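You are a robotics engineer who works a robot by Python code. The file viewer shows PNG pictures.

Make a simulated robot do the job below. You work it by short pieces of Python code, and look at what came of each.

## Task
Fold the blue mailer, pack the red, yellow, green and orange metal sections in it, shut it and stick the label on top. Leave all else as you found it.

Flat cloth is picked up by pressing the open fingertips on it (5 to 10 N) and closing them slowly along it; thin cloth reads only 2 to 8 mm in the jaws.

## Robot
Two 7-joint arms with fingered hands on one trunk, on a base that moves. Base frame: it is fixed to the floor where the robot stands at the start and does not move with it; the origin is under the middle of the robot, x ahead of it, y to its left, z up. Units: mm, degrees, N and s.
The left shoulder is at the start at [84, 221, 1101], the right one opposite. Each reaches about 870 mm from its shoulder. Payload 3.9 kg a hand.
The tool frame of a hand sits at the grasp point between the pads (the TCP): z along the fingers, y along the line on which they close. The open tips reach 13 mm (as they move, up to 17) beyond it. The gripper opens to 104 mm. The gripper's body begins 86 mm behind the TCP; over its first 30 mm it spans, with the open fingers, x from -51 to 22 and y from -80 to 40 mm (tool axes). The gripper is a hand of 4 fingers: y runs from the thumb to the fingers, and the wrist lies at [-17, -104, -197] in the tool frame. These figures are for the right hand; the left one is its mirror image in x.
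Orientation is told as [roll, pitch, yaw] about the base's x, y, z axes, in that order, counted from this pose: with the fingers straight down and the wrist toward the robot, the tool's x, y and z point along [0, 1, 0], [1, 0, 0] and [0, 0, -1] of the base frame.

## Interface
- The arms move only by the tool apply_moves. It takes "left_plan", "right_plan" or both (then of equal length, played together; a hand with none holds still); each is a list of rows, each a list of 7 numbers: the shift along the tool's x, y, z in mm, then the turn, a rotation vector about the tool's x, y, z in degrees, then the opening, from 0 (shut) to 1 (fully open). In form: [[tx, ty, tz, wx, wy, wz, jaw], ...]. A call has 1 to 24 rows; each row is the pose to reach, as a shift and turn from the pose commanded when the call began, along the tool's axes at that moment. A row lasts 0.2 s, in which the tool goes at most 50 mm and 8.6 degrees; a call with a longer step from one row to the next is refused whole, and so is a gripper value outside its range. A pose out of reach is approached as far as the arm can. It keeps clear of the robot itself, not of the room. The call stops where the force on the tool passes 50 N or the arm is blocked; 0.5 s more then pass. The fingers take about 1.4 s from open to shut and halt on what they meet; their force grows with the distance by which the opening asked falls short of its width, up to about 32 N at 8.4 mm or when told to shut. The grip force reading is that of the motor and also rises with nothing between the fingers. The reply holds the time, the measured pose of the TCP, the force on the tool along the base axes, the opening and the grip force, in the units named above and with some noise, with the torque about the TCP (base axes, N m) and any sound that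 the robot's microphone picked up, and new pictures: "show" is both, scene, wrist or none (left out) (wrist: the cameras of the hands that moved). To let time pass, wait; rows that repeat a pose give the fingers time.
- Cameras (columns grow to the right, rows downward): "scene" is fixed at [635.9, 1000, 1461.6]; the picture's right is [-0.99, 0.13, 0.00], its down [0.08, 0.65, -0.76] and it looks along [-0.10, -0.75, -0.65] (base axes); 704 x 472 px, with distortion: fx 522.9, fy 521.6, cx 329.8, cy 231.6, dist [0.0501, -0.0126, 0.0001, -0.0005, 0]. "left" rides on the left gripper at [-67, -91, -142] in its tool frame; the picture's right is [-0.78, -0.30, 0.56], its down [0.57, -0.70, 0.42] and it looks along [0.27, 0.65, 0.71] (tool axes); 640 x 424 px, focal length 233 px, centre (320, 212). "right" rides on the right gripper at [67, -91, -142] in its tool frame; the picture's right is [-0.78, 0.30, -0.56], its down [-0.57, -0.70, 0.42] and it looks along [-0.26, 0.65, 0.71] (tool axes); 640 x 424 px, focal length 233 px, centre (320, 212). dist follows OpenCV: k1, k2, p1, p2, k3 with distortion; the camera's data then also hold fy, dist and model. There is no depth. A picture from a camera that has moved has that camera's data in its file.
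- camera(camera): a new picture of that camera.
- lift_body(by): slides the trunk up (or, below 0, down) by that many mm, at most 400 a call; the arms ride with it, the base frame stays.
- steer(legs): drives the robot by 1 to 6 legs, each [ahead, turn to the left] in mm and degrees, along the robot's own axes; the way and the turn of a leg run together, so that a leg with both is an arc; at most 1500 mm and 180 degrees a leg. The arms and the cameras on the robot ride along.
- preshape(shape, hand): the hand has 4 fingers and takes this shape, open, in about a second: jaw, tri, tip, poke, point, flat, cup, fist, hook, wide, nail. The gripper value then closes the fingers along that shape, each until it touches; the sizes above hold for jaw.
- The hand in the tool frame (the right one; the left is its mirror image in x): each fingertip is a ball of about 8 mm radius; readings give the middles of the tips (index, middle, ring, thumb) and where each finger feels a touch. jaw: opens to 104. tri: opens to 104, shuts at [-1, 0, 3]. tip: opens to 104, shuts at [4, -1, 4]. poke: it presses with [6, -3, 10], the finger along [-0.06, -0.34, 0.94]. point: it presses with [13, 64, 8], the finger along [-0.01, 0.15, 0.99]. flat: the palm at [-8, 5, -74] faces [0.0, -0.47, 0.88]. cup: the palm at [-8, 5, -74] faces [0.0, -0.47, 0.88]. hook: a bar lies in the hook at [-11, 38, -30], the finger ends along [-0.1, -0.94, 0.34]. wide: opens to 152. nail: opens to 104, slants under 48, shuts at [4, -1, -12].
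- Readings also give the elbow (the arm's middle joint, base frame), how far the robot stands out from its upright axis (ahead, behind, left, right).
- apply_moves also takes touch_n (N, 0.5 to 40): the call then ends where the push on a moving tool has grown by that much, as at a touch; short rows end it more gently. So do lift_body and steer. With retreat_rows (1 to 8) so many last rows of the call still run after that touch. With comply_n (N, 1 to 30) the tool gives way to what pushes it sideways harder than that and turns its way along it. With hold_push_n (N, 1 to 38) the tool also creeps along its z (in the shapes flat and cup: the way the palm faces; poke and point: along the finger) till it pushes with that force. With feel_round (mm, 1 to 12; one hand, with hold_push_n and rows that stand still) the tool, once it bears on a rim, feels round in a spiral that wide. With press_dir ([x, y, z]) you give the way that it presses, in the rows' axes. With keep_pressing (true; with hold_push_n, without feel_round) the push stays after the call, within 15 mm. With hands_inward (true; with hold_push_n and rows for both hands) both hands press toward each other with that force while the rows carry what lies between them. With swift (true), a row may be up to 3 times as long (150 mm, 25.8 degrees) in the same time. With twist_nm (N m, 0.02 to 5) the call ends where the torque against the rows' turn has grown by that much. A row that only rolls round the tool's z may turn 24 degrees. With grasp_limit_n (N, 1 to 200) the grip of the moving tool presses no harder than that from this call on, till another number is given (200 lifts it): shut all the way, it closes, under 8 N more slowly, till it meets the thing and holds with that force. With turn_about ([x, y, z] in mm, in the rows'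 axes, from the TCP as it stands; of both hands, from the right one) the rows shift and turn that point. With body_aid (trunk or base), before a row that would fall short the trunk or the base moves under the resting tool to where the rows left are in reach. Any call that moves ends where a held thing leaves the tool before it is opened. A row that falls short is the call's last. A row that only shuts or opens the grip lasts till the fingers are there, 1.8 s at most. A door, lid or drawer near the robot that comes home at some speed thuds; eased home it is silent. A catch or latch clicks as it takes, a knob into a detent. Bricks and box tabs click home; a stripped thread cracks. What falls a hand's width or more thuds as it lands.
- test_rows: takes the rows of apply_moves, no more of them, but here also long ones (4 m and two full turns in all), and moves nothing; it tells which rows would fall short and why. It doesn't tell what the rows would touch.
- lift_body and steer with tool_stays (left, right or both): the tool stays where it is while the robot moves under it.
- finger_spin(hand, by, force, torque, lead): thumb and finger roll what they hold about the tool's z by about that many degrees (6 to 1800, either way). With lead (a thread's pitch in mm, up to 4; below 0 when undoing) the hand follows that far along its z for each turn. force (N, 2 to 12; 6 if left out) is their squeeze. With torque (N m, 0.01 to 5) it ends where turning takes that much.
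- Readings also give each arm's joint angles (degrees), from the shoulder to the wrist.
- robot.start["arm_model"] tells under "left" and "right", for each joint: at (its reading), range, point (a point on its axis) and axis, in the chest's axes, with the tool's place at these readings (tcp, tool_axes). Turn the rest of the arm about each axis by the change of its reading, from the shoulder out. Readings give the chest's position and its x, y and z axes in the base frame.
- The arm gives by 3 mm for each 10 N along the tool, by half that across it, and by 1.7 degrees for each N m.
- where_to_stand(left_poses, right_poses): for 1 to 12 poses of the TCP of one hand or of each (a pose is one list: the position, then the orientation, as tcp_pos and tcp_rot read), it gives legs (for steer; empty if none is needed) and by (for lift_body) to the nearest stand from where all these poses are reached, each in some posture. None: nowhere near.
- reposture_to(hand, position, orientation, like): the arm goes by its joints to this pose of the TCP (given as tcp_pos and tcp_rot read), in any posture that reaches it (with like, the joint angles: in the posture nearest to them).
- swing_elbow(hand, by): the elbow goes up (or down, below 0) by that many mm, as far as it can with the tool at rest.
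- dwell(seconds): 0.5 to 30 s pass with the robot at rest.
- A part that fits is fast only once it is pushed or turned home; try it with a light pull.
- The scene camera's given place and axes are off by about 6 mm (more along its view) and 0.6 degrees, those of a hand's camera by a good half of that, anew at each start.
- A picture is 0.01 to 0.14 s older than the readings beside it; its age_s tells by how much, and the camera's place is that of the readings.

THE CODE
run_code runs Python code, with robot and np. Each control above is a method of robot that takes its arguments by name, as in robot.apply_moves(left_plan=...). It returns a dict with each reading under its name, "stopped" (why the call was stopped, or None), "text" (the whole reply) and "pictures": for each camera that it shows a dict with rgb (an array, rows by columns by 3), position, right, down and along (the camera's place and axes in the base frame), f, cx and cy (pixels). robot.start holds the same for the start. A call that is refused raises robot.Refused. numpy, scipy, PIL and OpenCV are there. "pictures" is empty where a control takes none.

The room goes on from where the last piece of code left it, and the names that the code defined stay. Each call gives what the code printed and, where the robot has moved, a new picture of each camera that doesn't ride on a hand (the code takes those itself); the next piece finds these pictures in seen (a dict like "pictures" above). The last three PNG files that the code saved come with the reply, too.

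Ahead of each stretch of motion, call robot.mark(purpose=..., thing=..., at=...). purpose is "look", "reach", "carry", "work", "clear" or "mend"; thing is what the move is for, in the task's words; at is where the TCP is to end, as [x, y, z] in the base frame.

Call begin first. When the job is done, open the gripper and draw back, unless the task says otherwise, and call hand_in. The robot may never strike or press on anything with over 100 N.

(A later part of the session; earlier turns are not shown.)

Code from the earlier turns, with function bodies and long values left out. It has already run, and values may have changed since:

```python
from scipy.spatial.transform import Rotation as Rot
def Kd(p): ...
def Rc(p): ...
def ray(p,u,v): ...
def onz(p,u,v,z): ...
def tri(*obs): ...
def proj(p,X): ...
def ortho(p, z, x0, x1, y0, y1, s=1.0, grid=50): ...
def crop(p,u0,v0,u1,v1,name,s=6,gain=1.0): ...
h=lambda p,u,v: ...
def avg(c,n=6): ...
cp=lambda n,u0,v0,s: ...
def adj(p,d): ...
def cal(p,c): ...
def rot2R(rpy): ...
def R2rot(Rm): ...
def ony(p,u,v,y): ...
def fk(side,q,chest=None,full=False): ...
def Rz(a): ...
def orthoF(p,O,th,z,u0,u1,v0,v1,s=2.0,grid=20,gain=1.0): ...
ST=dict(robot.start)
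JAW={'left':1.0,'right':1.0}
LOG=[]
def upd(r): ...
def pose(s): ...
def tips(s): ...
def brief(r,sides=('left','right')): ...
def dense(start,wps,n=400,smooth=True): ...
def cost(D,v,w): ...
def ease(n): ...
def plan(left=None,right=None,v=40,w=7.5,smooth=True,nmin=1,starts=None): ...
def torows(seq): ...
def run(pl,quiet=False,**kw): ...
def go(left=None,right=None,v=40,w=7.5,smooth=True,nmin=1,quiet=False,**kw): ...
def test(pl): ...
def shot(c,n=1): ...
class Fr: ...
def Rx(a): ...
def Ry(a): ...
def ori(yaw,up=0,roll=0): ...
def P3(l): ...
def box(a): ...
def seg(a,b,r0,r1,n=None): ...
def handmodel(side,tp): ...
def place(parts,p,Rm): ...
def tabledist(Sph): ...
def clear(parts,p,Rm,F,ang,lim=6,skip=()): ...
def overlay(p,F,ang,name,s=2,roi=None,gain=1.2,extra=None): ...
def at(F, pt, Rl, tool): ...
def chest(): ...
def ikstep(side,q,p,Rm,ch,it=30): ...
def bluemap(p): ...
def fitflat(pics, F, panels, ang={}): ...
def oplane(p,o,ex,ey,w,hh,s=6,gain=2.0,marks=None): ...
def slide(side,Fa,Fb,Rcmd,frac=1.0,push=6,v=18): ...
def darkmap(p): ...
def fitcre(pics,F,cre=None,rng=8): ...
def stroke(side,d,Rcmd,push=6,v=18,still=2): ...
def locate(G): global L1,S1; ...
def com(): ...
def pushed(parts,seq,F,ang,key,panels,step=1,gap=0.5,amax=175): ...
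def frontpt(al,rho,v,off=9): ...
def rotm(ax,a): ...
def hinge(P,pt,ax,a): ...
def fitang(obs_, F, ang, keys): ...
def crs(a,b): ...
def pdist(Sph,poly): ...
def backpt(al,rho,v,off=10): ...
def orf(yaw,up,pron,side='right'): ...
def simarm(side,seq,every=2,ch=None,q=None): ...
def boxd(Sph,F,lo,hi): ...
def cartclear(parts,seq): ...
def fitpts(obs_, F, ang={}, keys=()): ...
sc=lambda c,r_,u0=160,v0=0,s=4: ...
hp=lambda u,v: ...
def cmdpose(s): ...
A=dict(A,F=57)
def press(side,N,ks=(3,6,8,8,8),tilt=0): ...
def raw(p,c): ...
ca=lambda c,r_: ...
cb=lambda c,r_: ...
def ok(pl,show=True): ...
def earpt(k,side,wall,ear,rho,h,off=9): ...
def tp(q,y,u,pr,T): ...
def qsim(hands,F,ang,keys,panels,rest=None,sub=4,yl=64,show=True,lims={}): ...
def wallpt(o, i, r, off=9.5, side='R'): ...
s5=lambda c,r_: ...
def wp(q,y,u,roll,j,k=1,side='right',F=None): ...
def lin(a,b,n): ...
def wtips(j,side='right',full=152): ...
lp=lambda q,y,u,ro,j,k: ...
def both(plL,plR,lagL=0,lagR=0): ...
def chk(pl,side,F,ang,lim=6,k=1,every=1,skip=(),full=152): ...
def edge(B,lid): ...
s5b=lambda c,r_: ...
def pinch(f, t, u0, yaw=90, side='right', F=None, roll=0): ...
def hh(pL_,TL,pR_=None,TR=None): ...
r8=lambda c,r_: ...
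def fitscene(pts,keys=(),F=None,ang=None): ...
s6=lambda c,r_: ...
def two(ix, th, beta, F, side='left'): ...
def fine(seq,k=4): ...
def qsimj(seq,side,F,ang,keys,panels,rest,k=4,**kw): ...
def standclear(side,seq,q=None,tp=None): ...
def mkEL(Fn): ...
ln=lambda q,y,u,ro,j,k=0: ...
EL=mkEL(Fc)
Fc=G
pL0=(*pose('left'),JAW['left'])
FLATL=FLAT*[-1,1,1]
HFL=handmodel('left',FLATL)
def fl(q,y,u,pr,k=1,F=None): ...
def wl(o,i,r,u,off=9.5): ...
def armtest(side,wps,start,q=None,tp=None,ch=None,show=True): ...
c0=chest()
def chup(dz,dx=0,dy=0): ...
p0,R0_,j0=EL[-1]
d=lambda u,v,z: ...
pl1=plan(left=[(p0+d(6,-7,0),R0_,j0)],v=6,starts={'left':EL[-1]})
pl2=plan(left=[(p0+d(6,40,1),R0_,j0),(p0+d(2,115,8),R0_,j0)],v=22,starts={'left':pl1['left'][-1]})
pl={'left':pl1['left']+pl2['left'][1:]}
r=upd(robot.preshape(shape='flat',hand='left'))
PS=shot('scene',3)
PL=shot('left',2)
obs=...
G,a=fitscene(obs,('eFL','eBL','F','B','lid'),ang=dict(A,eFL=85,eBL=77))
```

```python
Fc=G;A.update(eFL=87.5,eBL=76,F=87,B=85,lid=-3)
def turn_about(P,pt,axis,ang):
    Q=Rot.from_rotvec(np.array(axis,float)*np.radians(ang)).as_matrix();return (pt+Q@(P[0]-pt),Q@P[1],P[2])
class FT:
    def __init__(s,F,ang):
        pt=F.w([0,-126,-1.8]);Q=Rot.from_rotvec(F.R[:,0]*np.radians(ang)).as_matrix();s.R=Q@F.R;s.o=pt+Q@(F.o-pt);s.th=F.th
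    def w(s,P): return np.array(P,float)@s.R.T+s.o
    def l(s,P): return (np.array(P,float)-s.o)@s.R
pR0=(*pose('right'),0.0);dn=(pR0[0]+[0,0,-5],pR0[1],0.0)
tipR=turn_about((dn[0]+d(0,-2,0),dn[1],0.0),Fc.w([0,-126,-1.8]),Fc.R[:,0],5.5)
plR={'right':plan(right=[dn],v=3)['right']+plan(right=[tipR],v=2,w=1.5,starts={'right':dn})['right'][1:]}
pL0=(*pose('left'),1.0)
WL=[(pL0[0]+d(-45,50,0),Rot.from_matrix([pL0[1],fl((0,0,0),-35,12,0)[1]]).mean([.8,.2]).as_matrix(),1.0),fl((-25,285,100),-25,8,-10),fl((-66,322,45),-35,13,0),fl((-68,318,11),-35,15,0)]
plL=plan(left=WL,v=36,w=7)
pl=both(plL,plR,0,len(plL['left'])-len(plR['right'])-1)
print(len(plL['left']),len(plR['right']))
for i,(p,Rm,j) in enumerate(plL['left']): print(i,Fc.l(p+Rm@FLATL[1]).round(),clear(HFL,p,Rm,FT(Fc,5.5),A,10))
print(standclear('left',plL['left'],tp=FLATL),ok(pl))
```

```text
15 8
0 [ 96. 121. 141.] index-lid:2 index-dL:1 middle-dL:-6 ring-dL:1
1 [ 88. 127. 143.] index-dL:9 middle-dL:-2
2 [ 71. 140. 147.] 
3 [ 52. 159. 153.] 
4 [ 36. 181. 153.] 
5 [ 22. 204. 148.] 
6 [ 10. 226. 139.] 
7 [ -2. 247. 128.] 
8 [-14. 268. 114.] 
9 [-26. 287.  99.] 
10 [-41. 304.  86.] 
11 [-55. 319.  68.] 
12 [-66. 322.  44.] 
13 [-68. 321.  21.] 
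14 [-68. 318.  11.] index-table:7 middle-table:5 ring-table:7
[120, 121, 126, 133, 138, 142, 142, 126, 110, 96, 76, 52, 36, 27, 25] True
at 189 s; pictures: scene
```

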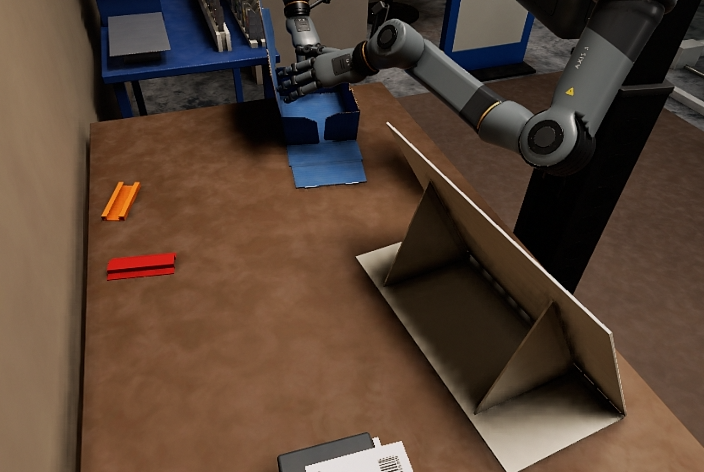

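```python
WL=[WL[0],fl((-35,275,100),-20,8,-10),fl((-76,310,45),-28,13,0),fl((-78,306,11),-28,15,0)]
plL=plan(left=WL,v=36,w=7)
pl=both(plL,plR,0,len(plL['left'])-len(plR['right'])-1)
for i,(p,Rm,j) in enumerate(plL['left'][-6:]): print(i,Fc.l(p+Rm@FLATL[1]).round(),clear(HFL,p,Rm,FT(Fc,5.5),A,10))
print(standclear('left',plL['left'],tp=FLATL));assert ok(pl)
robot.mark(purpose='reach',thing='blue mailer: left side wall',at=WL[-1][0].round().tolist())
r=run(pl);print(Fc.l(tips('left')).round(),Fc.l(tips('right')).round())
PS=shot('scene',2);overlay(PS,FT(Fc,5.5),A,'a.png',s=5,roi=(240,0,480,220),gain=1.1)
PL=shot('left',2);overlay(PL,FT(Fc,5.5),A,'b.png',s=2)
```

```text
0 [-32. 271. 103.] 
1 [-48. 289.  89.] 
2 [-63. 305.  71.] 
3 [-76. 310.  46.] 
4 [-77. 309.  22.] 
5 [-78. 306.  11.] index-table:7 middle-table:5 ring-table:7
[120, 121, 126, 134, 142, 149, 152, 139, 128, 107, 84, 66, 59, 57]
t 191.8 stopped: None
  left [347.8, 178.2, 766.3] [0.1, -14.8, -27.4] F [0.2, 0.0, -0.2] M [-0.01, -0.07, -0.02] w 96.0 gf 0.0 elb [23.4, 475.2, 1107.0] q [-16.3, 65.2, -50.3, 114.4, -53.9, -19.3, 95.6]
  right [520.1, -291.1, 849.6] [-1.1, -7.2, 97.8] F [0.0, 0.9, 5.6] M [-0.03, 0.0, -0.03] w 10.9 gf 31.7 elb [237.7, -458.2, 1179.7] q [43.8, 67.2, -59.0, 79.9, 127.2, -67.8, -94.8]
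  * right_touch : [[8.2, 8.1, 2.1], [-10.2, 5.9, 1.7], [-30.3, 3.1, -1.5], [0.0, -3.4, 0.8]]
  * left joints allow a turn about the tool's z of : [310.0, -140.0]
  * right joints allow a turn about the tool's z of : [50.0, -110.0]
[[-102.  289.   16.]
 [ -79.  307.   14.]
 [ -75.  337.   17.]
 [-152.  287.   29.]] [[ -14. -116.   50.]
 [   5. -115.   51.]
 [  24. -115.   55.]
 [  -5. -136.   50.]]
at 192 s; pictures: scene, a.png, b.png
```

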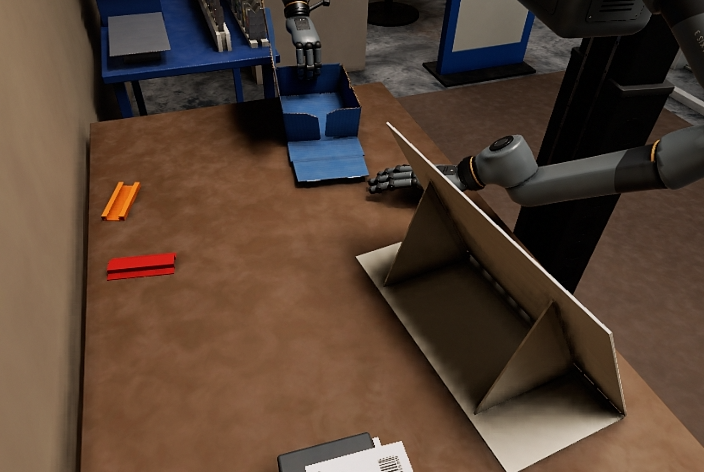

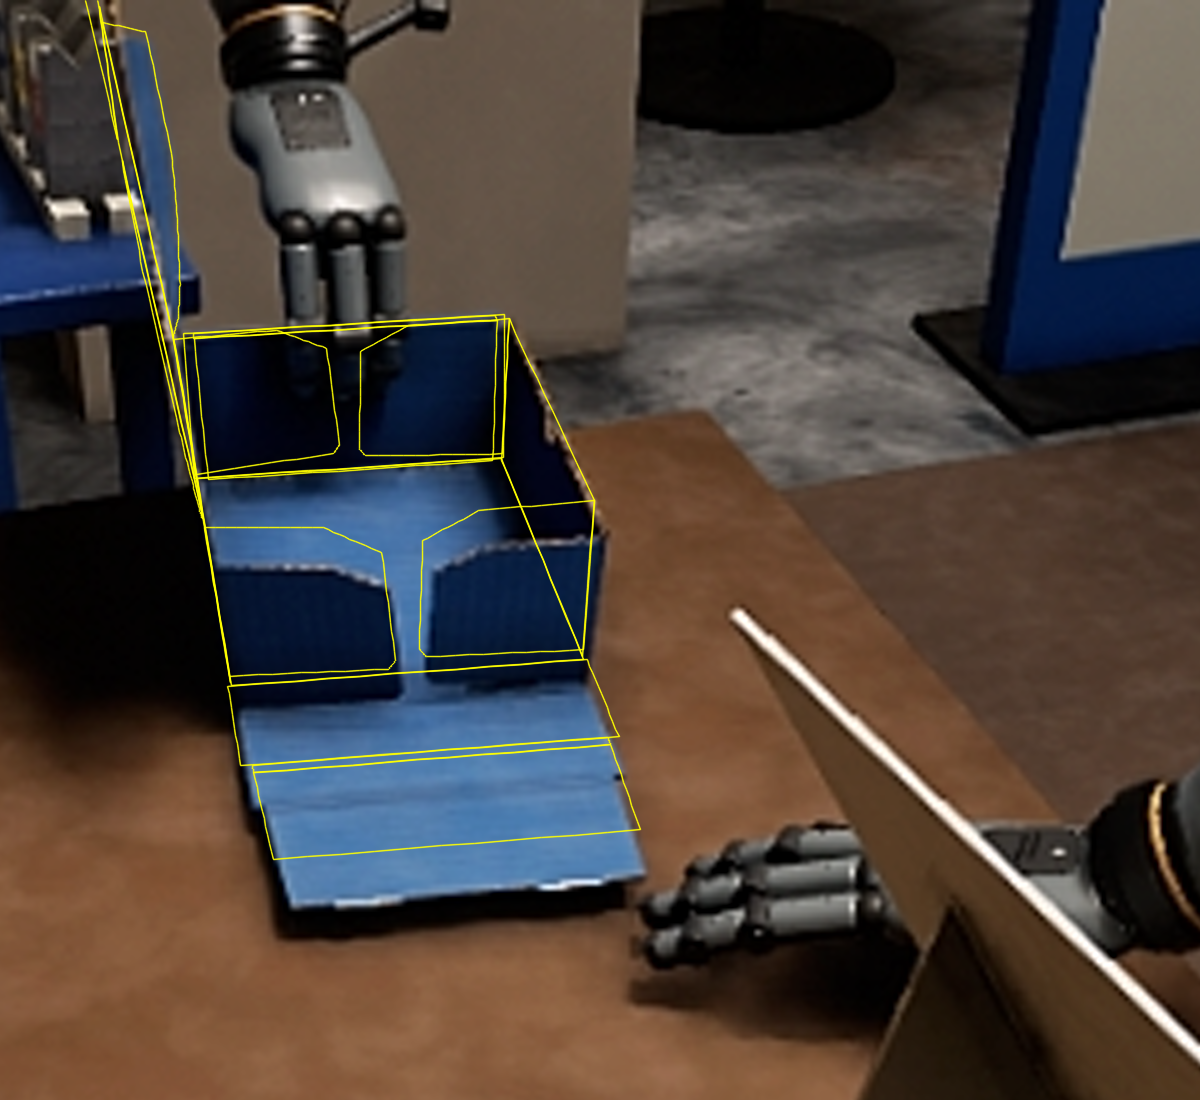

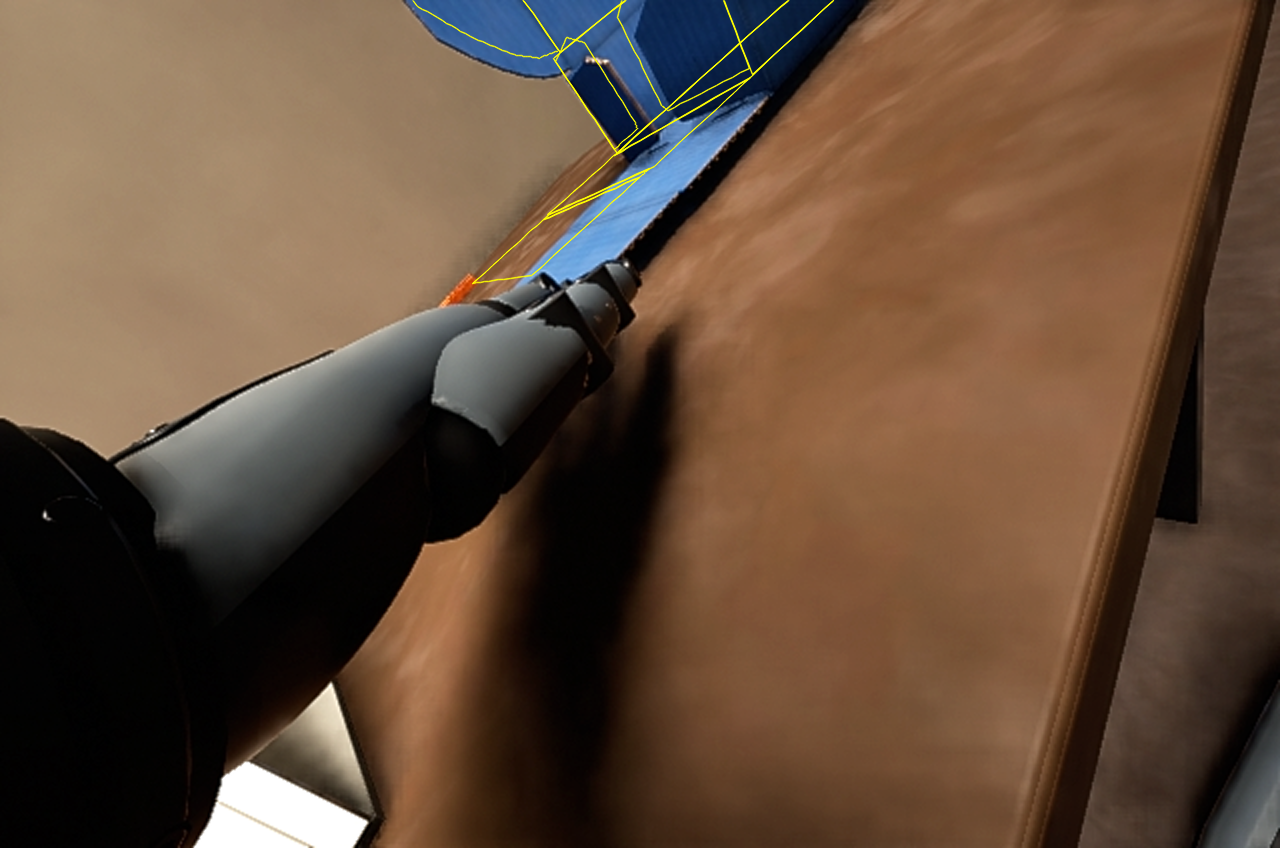

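```python
tipR2=turn_about((tipR[0]+[0,0,-1.5],tipR[1],0.0),Fc.w([0,-126,-1.8]),Fc.R[:,0],3.8)
pl=plan(right=[tipR2],v=2,w=1.5,starts={'right':tipR});assert ok(pl)
robot.mark(purpose='work',thing='blue mailer',at=tipR2[0].round().tolist())
r=run(pl);print(Fc.l(tips('right')).round())
PS=shot('scene',2);PL=shot('left',2)
overlay(PS,FT(Fc,5.5),A,'a.png',s=5,roi=(240,0,480,220),gain=1.1)
overlay(PL,FT(Fc,5.5),A,'b.png',s=2)
```

```text
t 192.8 stopped: None
  right [519.7, -296.0, 848.1] [-1.4, -11.3, 97.9] F [-0.3, 1.0, 7.3] M [-0.05, 0.03, -0.01] w 11.0 gf 32.2 elb [235.8, -454.3, 1169.9] q [42.4, 65.8, -56.8, 75.5, 130.6, -70.9, -99.1]
  * right_touch : [[8.2, 7.1, 2.7], [-11.2, 6.2, 2.1], [-30.1, 4.7, -1.5], [0.8, -2.3, 1.3]]
  * right joints allow a turn about the tool's z of : [60.0, -100.0]
[[ -15. -121.   49.]
 [   4. -120.   50.]
 [  24. -120.   54.]
 [  -5. -140.   48.]]
at 193 s; pictures: scene, a.png, b.png
```

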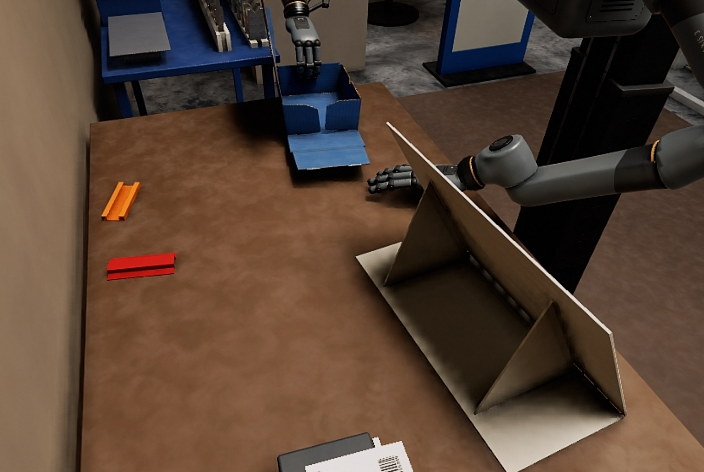

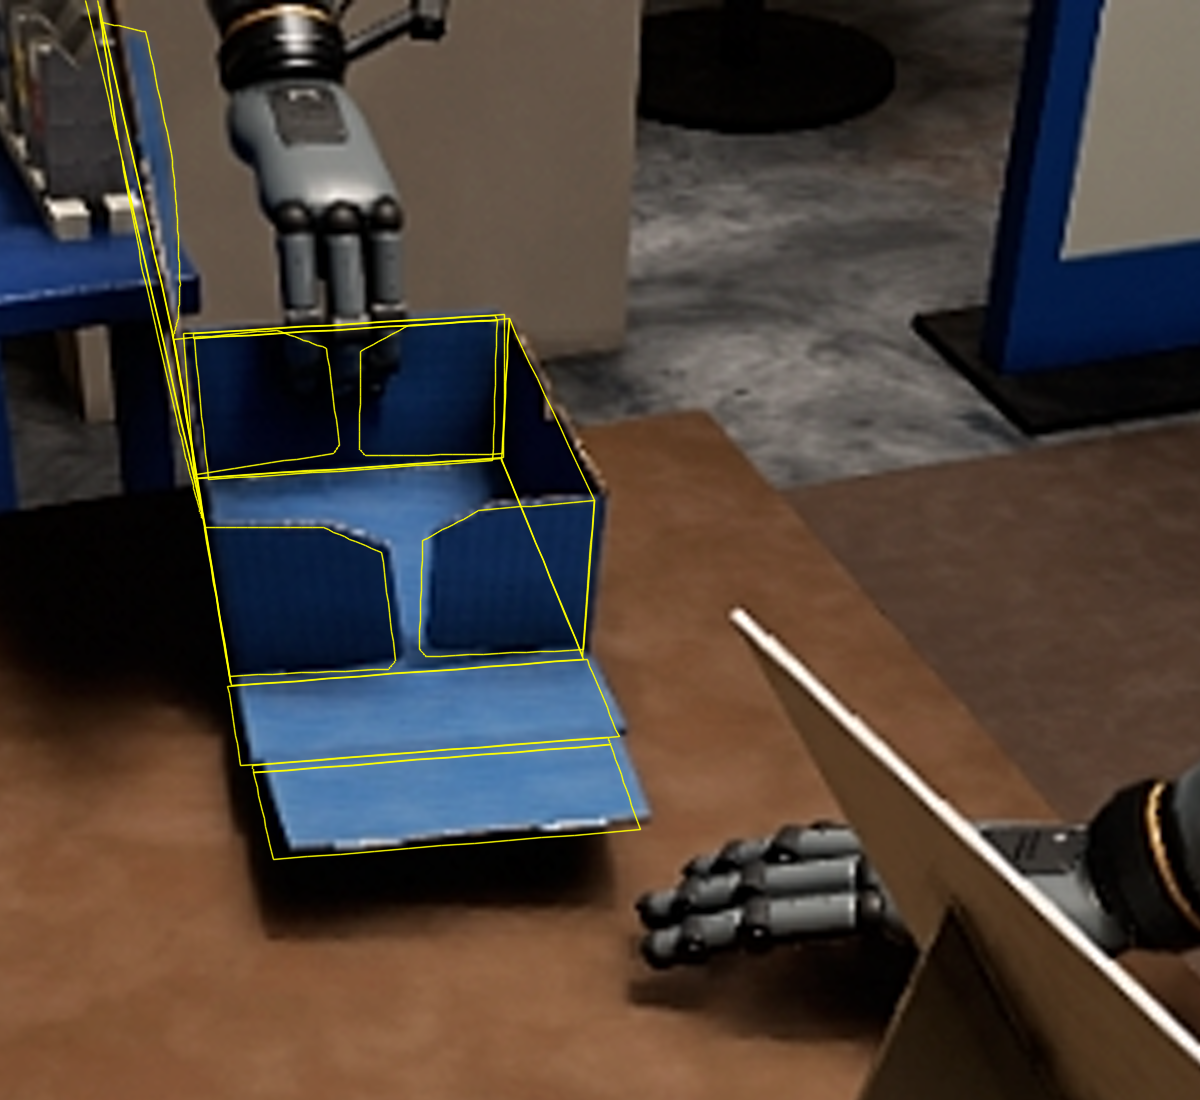

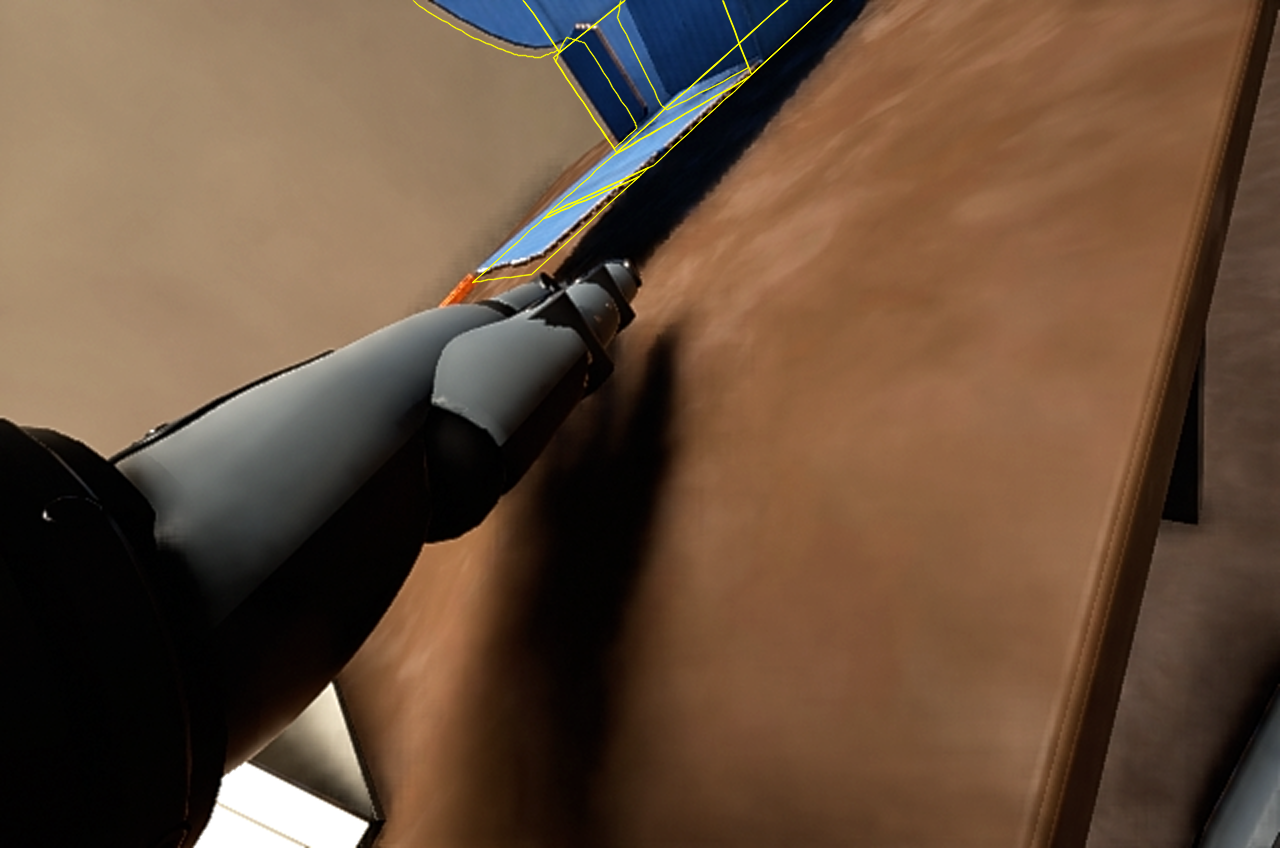

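```python
Lin=fl((-32,258,11),-33,19,0)
plL=plan(left=[fl((-60,284,10),-30,18,0),Lin],v=20,w=4,starts={'left':WL[-1]})
for i,(p,Rm,j) in enumerate(plL['left']): print(i,Fc.l(p+Rm@FLATL[1]).round(),clear(HFL,p,Rm,FT(Fc,6.2),A,8))
print(standclear('left',plL['left'],tp=FLATL));assert ok(plL)
pR0=(*pose('right'),0.0)
rp=lambda q,y,u,ro,j,k=1: wp(q,y,u,ro,j,k,'right')
WR=[(tipR2[0]+[0,0,4],tipR2[1],.12),(pR0[0]+[0,1,30],pR0[1],.15),rp((0,-85,104),93,4,1,.2),rp((0,-35,85),90,0,3,.33),rp((0,-10,45),90,0,4,.4),rp((0,-8,18),90,0,4,.4)]
pl0=plan(right=WR[:1],v=2,nmin=3,starts={'right':tipR2});pl1=plan(right=WR[1:],v=24,w=5,starts={'right':WR[0]})
plR={'right':pl0['right']+pl1['right'][1:]}
chk(plR,'right',FT(Fc,4),A,lim=5);print(ok(plR));print(Fc.l(WR[-1][0]+wtips(.4)@WR[-1][1].T).round(1))
```

```text
0 [-78. 306.  11.] index-table:7 middle-table:5 ring-table:7
1 [-73. 300.  10.] index-table:6 middle-table:4 ring-table:6
2 [-63. 287.  10.] index-table:5 middle-table:3 ring-table:5
3 [-51. 275.  10.] index-table:6 middle-table:4 ring-table:6
4 [-39. 263.  11.] index-table:6 index-iL:4 middle-table:4 middle-iL:3 ring-table:6
5 [-32. 258.  11.] index-table:7 index-iL:-0 middle-table:5 middle-iL:-1 ring-table:6
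[57, 58, 52, 48, 45, 45]
0 j0.00 [   6. -122.   43.] [  -3. -139.   42.] index-eFR:-8 index-oR:-7 index-sR:-4 index-iR:-8 middle-eFR:4 middle-eBR:-6 middle-oR:-7 middle-sR:2 middle-iR:-8 ring-eBR:-6 ring-oR:-6 ring-sR:0 ring-iR:-7
1 j0.04 [   6. -119.   45.] [  -3. -142.   43.] index-eFR:-8 index-oR:-7 index-sR:-2 index-iR:-8 middle-eFR:5 middle-eBR:-4 middle-oR:-4 middle-sR:4 middle-iR:-8 ring-eBR:-3 ring-oR:-2 ring-sR:2 ring-iR:-7
2 j0.08 [   5. -116.   46.] [  -3. -145.   44.] index-eFR:-5 index-oR:-4 index-sR:0 index-iR:-8 middle-eBR:-1 middle-oR:-1 middle-iR:-8 ring-eBR:-0 ring-oR:1 ring-sR:4 ring-iR:-6
3 j0.12 [   5. -112.   48.] [  -2. -148.   45.] index-eFR:-2 index-oR:-1 index-sR:2 index-iR:-8 middle-eBR:2 middle-oR:2 middle-iR:-5 ring-eBR:3 ring-oR:4 ring-iR:-3
4 j0.13 [   5. -111.   56.] [  -2. -147.   53.] index-eFR:-0 index-oR:0 index-sR:1 index-iR:-7 middle-eBR:3 middle-oR:3 middle-iR:-4 ring-eBR:4 ring-oR:5 ring-iR:-2
5 j0.14 [   4. -107.   73.] [  -3. -146.   70.] index-oR:4 index-sR:-2 index-iR:-3 middle-sR:0 middle-iR:-1 ring-sR:1 ring-iR:1
6 j0.17 [  2. -96.  92.] [  -5. -139.   90.] 
7 j0.20 [  0. -78. 101.] [  -9. -125.  103.] 
8 j0.27 [ -0. -52.  93.] [ -10. -109.   97.] 
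9 j0.33 [ -0. -29.  78.] [-11. -95.  85.] 
10 j0.37 [  0. -14.  58.] [-11. -86.  65.] 
11 j0.40 [ 0. -7. 35.] [-11. -83.  43.] 
12 j0.40 [ 0. -7. 18.] [-11. -83.  26.] 
13 j0.40 [ 0. -7. 10.] [-11. -83.  18.] index-base:4 middle-base:2 ring-base:4
True
[[-21.1  -8.3  20.3]
 [  0.   -8.   18. ]
 [ 21.8  -8.   20.5]
 [-11.2 -84.8  20.5]]
at 193 s; pictures: scene
```

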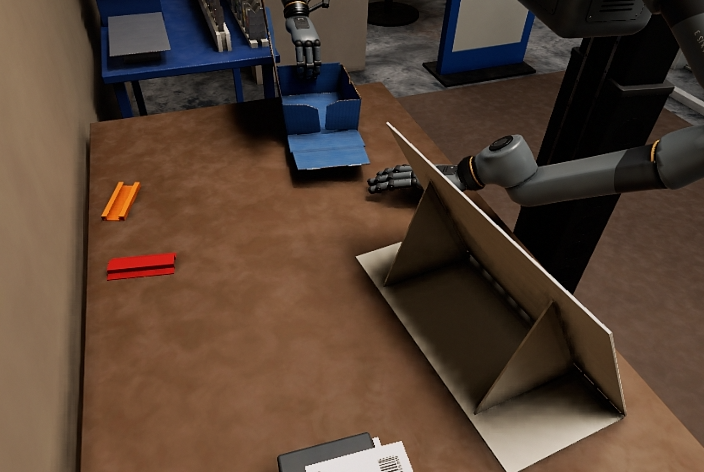

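```python
robot.mark(purpose='reach',thing='blue mailer: left side wall',at=Lin[0].round().tolist())
r=run(plL);assert not r['stopped'];print(Fc.l(tips('left')).round())
WR=[(pR0[0]+[0,2,0],rp((0,0,0),96,7,1,0)[1],.22),(pR0[0]+[0,3,32],rp((0,0,0),95,6,1,0)[1],.22),rp((0,-85,106),93,4,1,.22),rp((0,-35,87),90,0,3,.35),rp((0,-10,45),90,0,4,.4),rp((0,-8,12),90,0,4,.4)]
pl0=plan(right=WR[:1],v=3,w=2,nmin=4,starts={'right':(*tipR2[:2],.1)});pl1=plan(right=WR[1:],v=24,w=5,starts={'right':WR[0]})
plR={'right':pl0['right']+pl1['right'][1:]};assert ok(plR)
robot.mark(purpose='reach',thing='blue mailer: floor, to hold it down',at=WR[-1][0].round().tolist())
r=run(plR);assert not r['stopped']
PS=shot('scene',2);PR=shot('right',2)
overlay(PS,Fc,dict(A,oL=12),'a.png',s=5,roi=(240,0,480,220),gain=1.1)
overlay(PR,Fc,dict(A,oL=12),'b.png',s=2)
```

```text
t 194.8 stopped: None
  left [401.2, 136.2, 758.8] [0.4, -18.9, -32.5] F [0.0, -0.6, -0.5] M [-0.02, -0.02, -0.03] w 96.0 gf 0.0 elb [60.2, 453.4, 1067.8] q [-6.5, 56.9, -53.2, 106.0, -53.8, -14.4, 92.8]
  * right_touch : [[8.4, 7.7, 1.8], [-10.7, 4.7, 1.8], [-30.1, 3.7, -1.3], [0.3, -3.4, 0.6]]
  * left joints allow a turn about the tool's z of : [310.0, -140.0]
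[[ -58.  242.   14.]
 [ -33.  258.   14.]
 [ -27.  287.   16.]
 [-108.  246.   24.]]
t 198.7 stopped: None
  right [511.0, -205.4, 818.5] [3.7, 0.1, 90.9] F [0.8, 0.4, -1.7] M [-0.01, -0.01, -0.01] w 58.8 gf 0.1 elb [259.6, -444.4, 1169.6] q [47.6, 62.6, -67.7, 91.4, 112.8, -54.4, -69.2]
  * right joints allow a turn about the tool's z of : [30.0, -130.0]
at 199 s; pictures: scene, a.png, b.png
```

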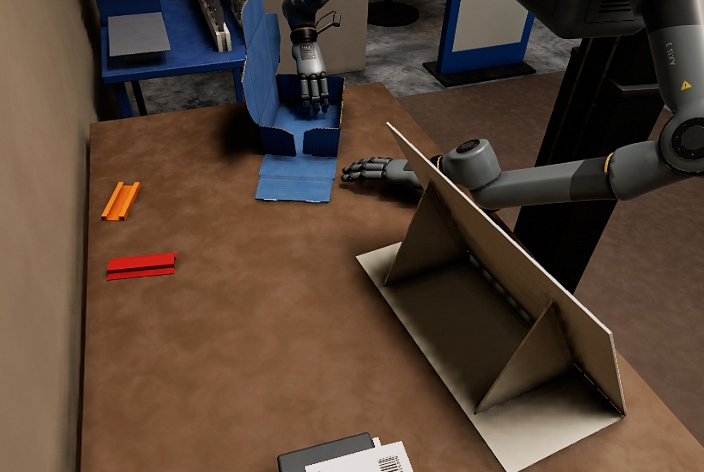

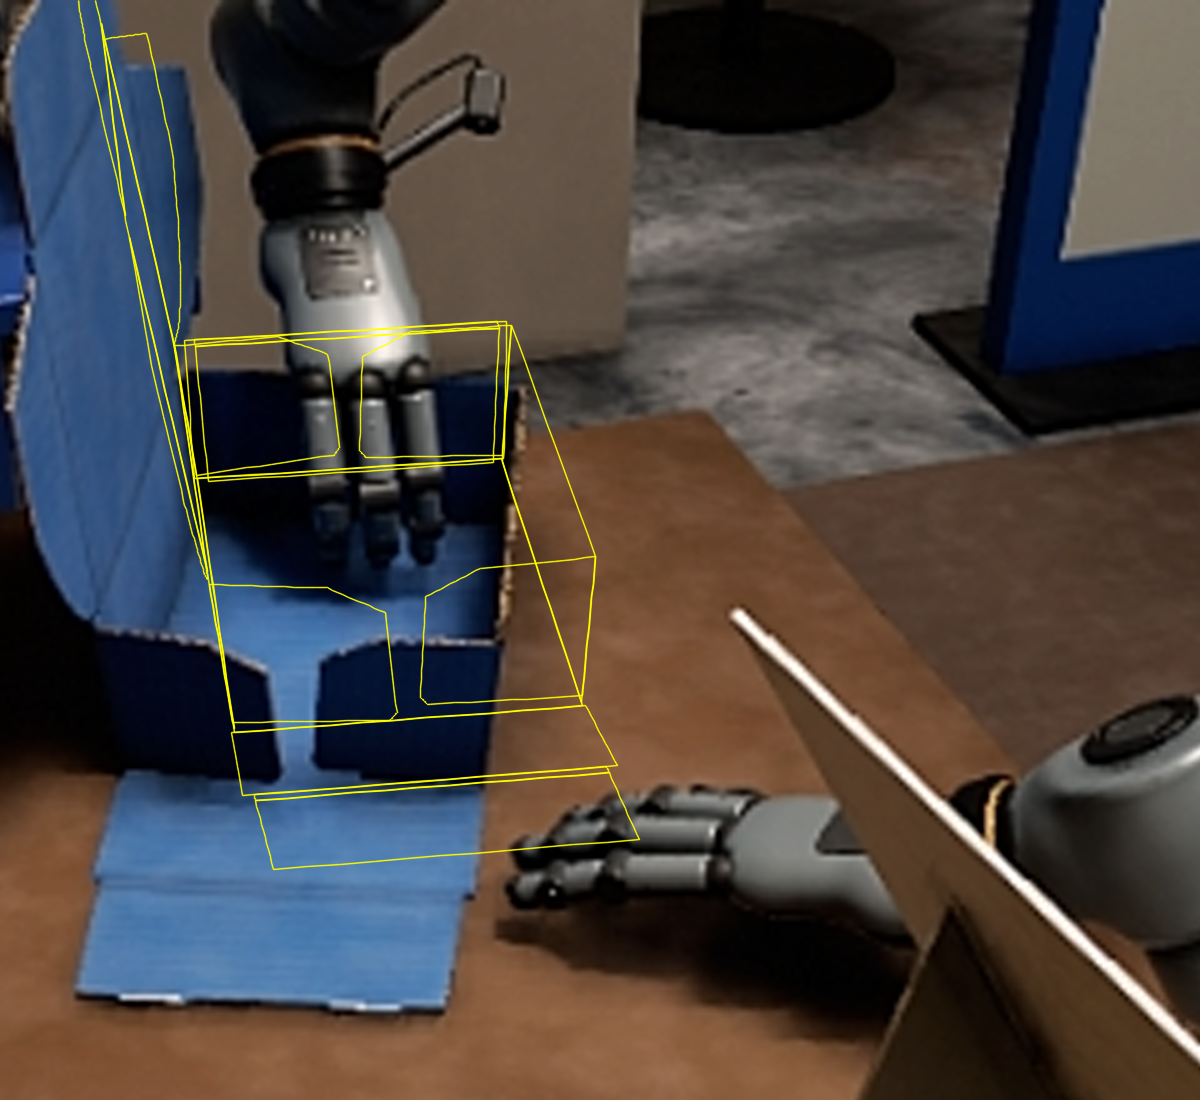

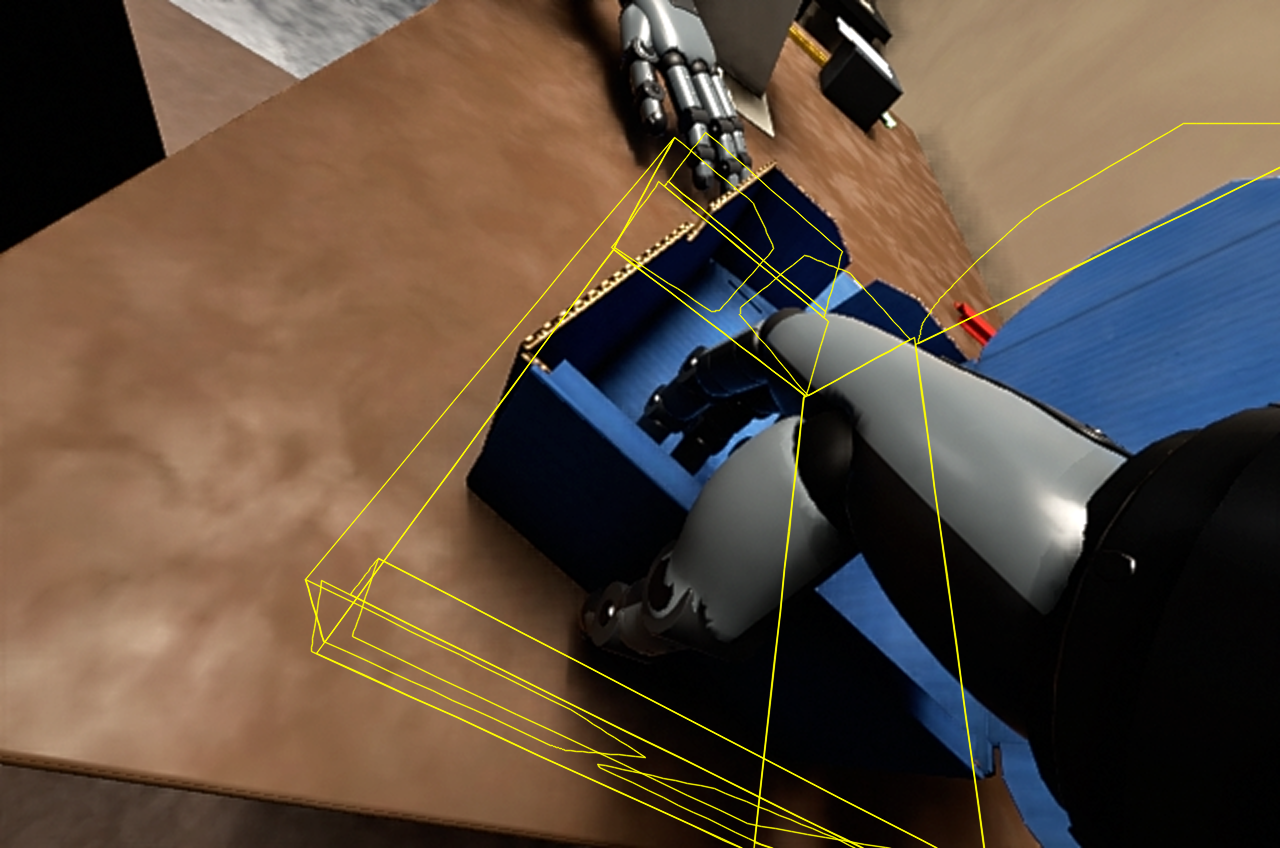

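```python
PS=shot('scene',3);PR=shot('right',2);PL=shot('left',2)
obs=[(PS,(76,285.5,0),*s5(78,995)),(PS,(-76,285.5,0),*s5(447,1008)),(PS,(43.5,289,0),*s5(152,999)),(PS,(-43.5,289,0),*s5(365,1007)),(PS,(83,202.5,0),*s5(96,880)),(PS,(-83,202.5,0),*s5(476,895)),
(PS,('eFL',5),*s5(500,642)),(PS,('eFL',4),*s5(322,662)),(PS,('eBL',4),*s5(270,672)),(PS,('eBL',5),*s5(97,628)),(PR,('F',2),*hp(773,165)),(PR,('F',1),*hp(524,345))]
G,a=fitscene(obs,('eFL','eBL','F','B'),F=Fr(560,-105,-11))
overlay(PS,G,a,'a.png',s=5,roi=(220,0,480,220),gain=1.1);overlay(PR,G,a,'b.png',s=2);overlay(PL,G,a,'c.png',s=2)
print(G.l(tips('right')).round(1),G.l(tips('left')).round(1),ST['left_ft_force'],ST['right_ft_force'],ST.get('right_touch'))
```

```text
[ 548.6 -113.1  797.8] -11.5 {'eFL': np.float64(71.7), 'eBL': np.float64(82.1), 'F': np.float64(88.8), 'B': np.float64(101.4)} [-0.8  0.5  0.2  1.4  0.   1.5  0.3  1.9 -0.6 -0.6  0.6 -0.1 -1.4 -0.4 10.3 -0.5 -1.5 -0.5 10.1  0.3 -0.   1.1 -0.3  0.1]
[[ -36.5  -62.7   17.9]
 [ -16.6  -58.7   16.1]
 [   5.5  -53.8   16.9]
 [ -10.  -135.9   18.2]] [[-122.6  170.4   14.3]
 [-102.7  191.5   12.5]
 [-102.   220.9   15.3]
 [-173.   162.6   24.2]] [0.7, 0.6, 0.1] [0.8, 0.4, -1.7] [[8.4, 7.7, 1.8], [-10.7, 4.7, 1.8], [-30.1, 3.7, -1.3], [0.3, -3.4, 0.6]]
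at 199 s; pictures: a.png, b.png, c.png
```

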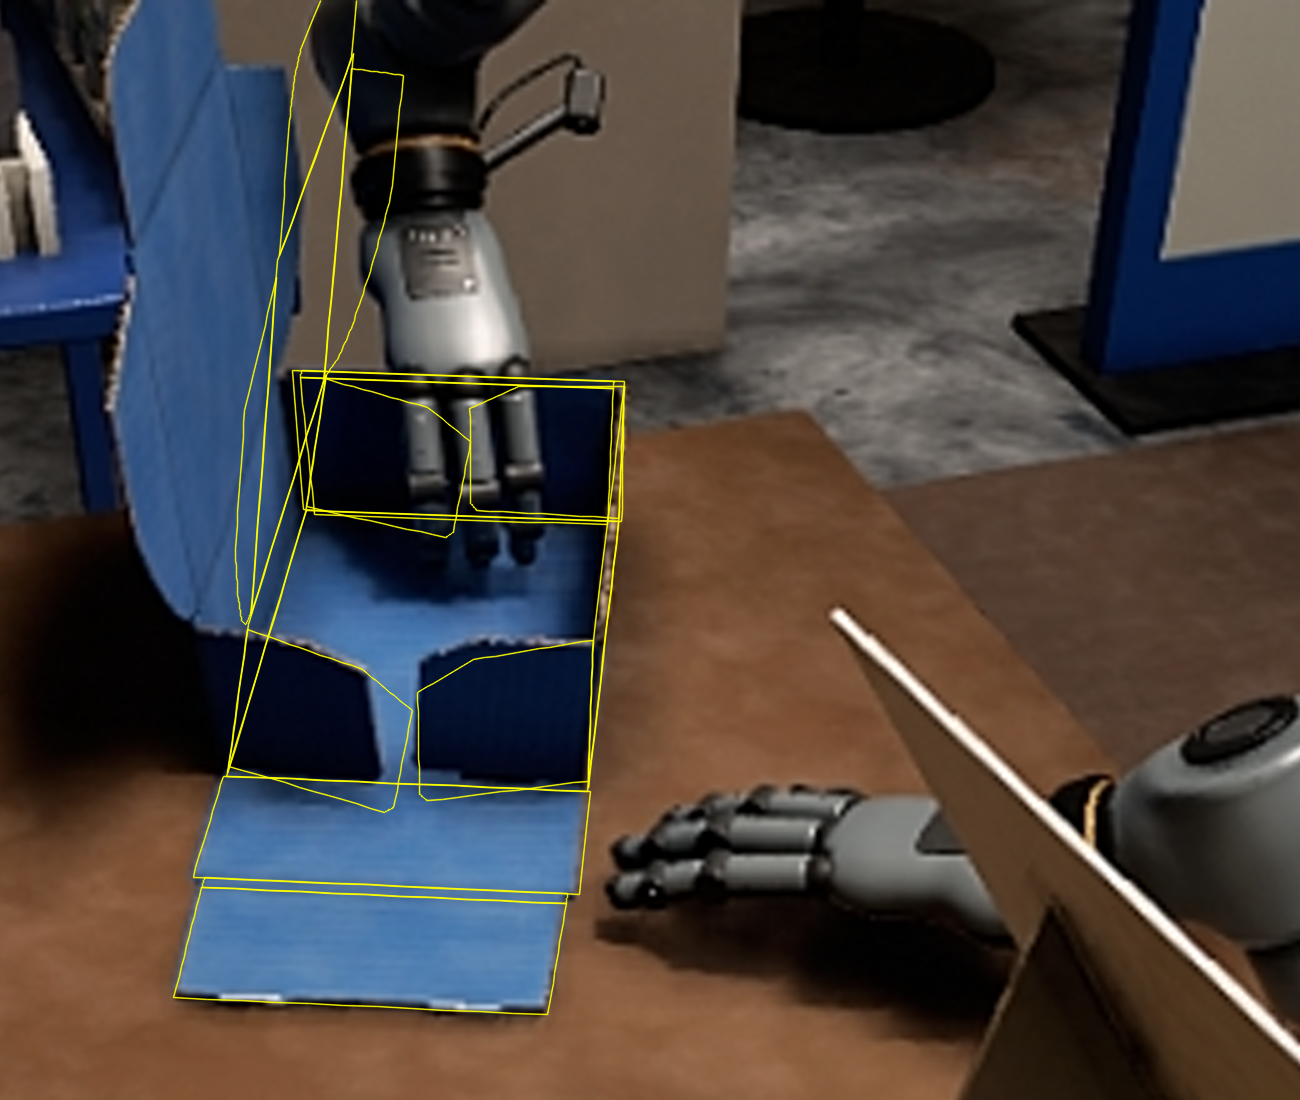

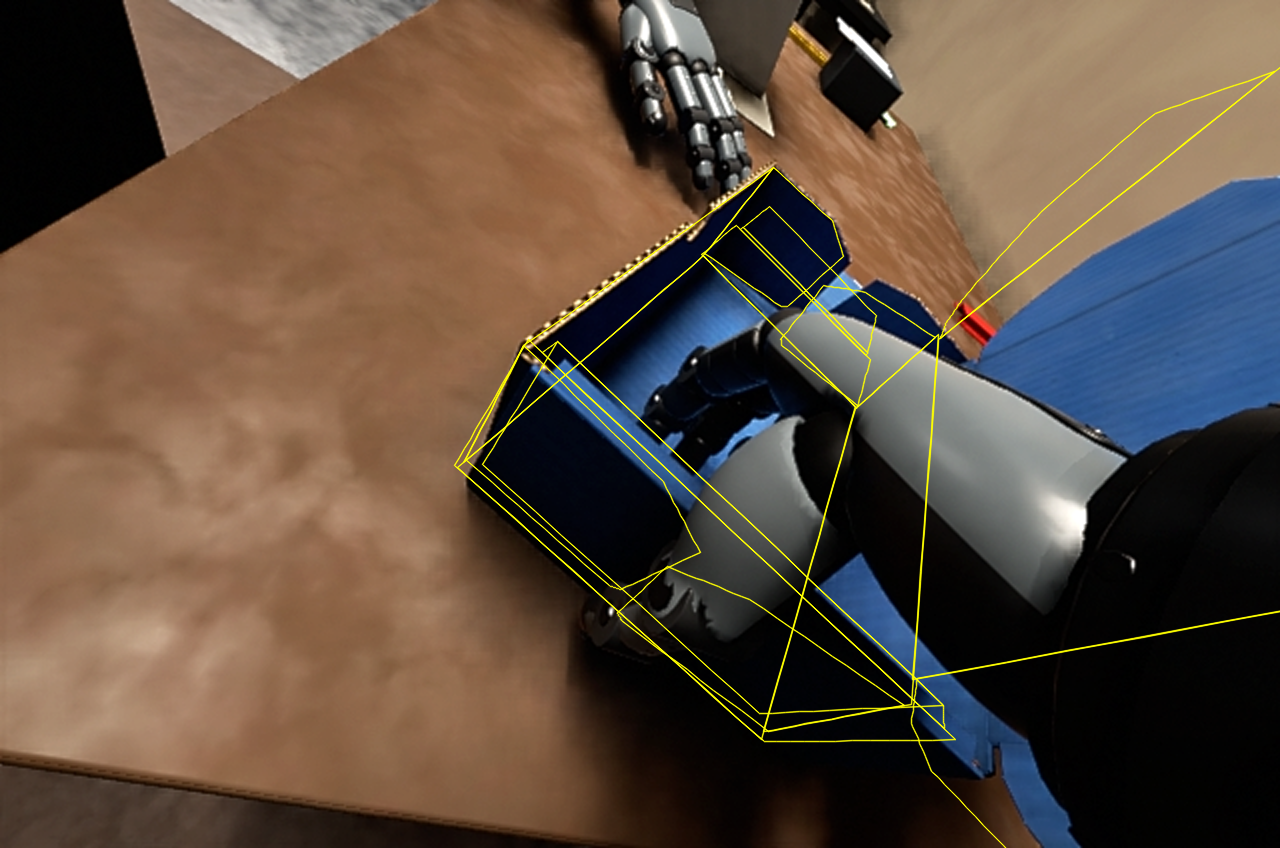

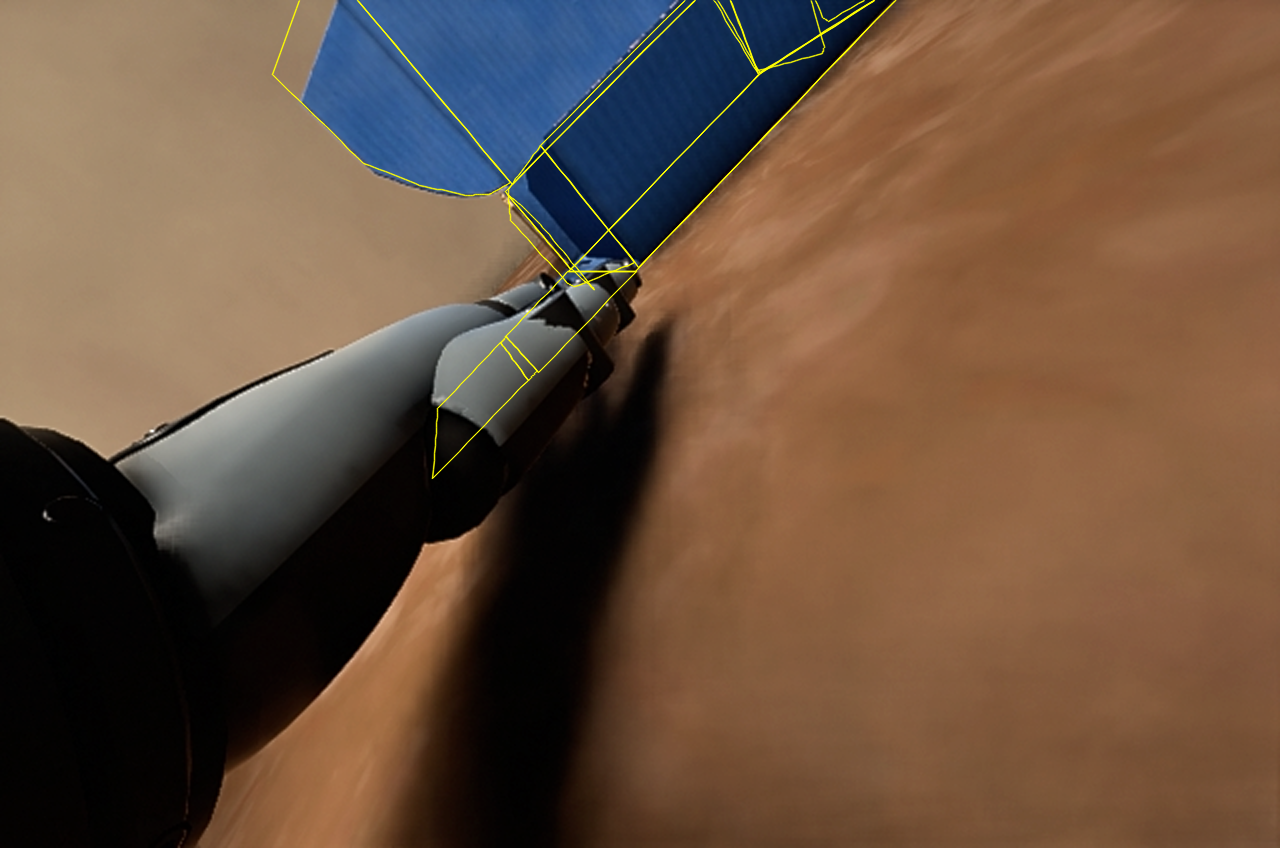

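```python
obs[7]=(PS,('eFL',3),*s5(322,662));obs[8]=(PS,('eBL',3),*s5(270,672))
obs+=[(PR,(-83,-126,-1.8),*hp(468,485)),(PL,(-83,122,-1.8),*hp(640,268))]
G,a=fitscene(obs,('eFL','eBL','F','B'),F=Fr(560,-105,-11))
overlay(PS,G,a,'a.png',s=5,roi=(220,0,480,220),gain=1.1);overlay(PR,G,a,'b.png',s=2,gain=1.6)
print(G.l(tips('right')).round(1),G.l(tips('left')).round(1))
print(clear(handmodel('right',ST['right_fingertips']),*pose('right'),G,a,10))
print(LOG[-1].keys())
```

```text
[ 554.4 -113.4  797.8] -10.5 {'eFL': np.float64(82.4), 'eBL': np.float64(80.8), 'F': np.float64(83.4), 'B': np.float64(87.1)} [-1.2  1.2  0.1  1.2 -0.2  2.   0.2  1.9 -1.7  0.  -0.2 -0.4  0.4 -0.3 -0.4  0.   0.2  0.1 -0.3 -0.1 -2.6 -0.6 -0.2  2.5 -1.3 -0.3 -0.4  0.7]
[[ -43.4  -62.8   17.9]
 [ -23.4  -59.2   16.1]
 [  -1.2  -54.8   16.9]
 [ -18.2 -136.5   18.2]] [[-125.1  171.9   14.3]
 [-104.8  192.6   12.5]
 [-103.5  221.9   15.3]
 [-175.6  165.    24.2]]
index-base:10 middle-table:10 middle-base:8 ring-base:9 thumb-eFR:5 thumb-oR:3 thumb-sR:3 thumb-iR:10
dict_keys(['stopped', 'text', 'clock', 'left_tcp_pos', 'left_tcp_rot', 'left_ft_force', 'left_moment', 'left_grip_width', 'left_finger_force', 'left_shape', 'left_fingertips', 'left_joint angles', 'left_elbow', 'right_tcp_pos', 'right_tcp_rot', 'right_ft_force', 'right_moment', 'right_grip_width', 'right_finger_force', 'right_shape', 'right_fingertips', 'right_joint angles', 'right_elbow', "right joints allow a turn about the tool's z of", 'trunk travel left (down, up)', 'robot x, y, heading', 'stands out', 'chest position', 'chest axes'])
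at 199 s; pictures: a.png, b.png
```

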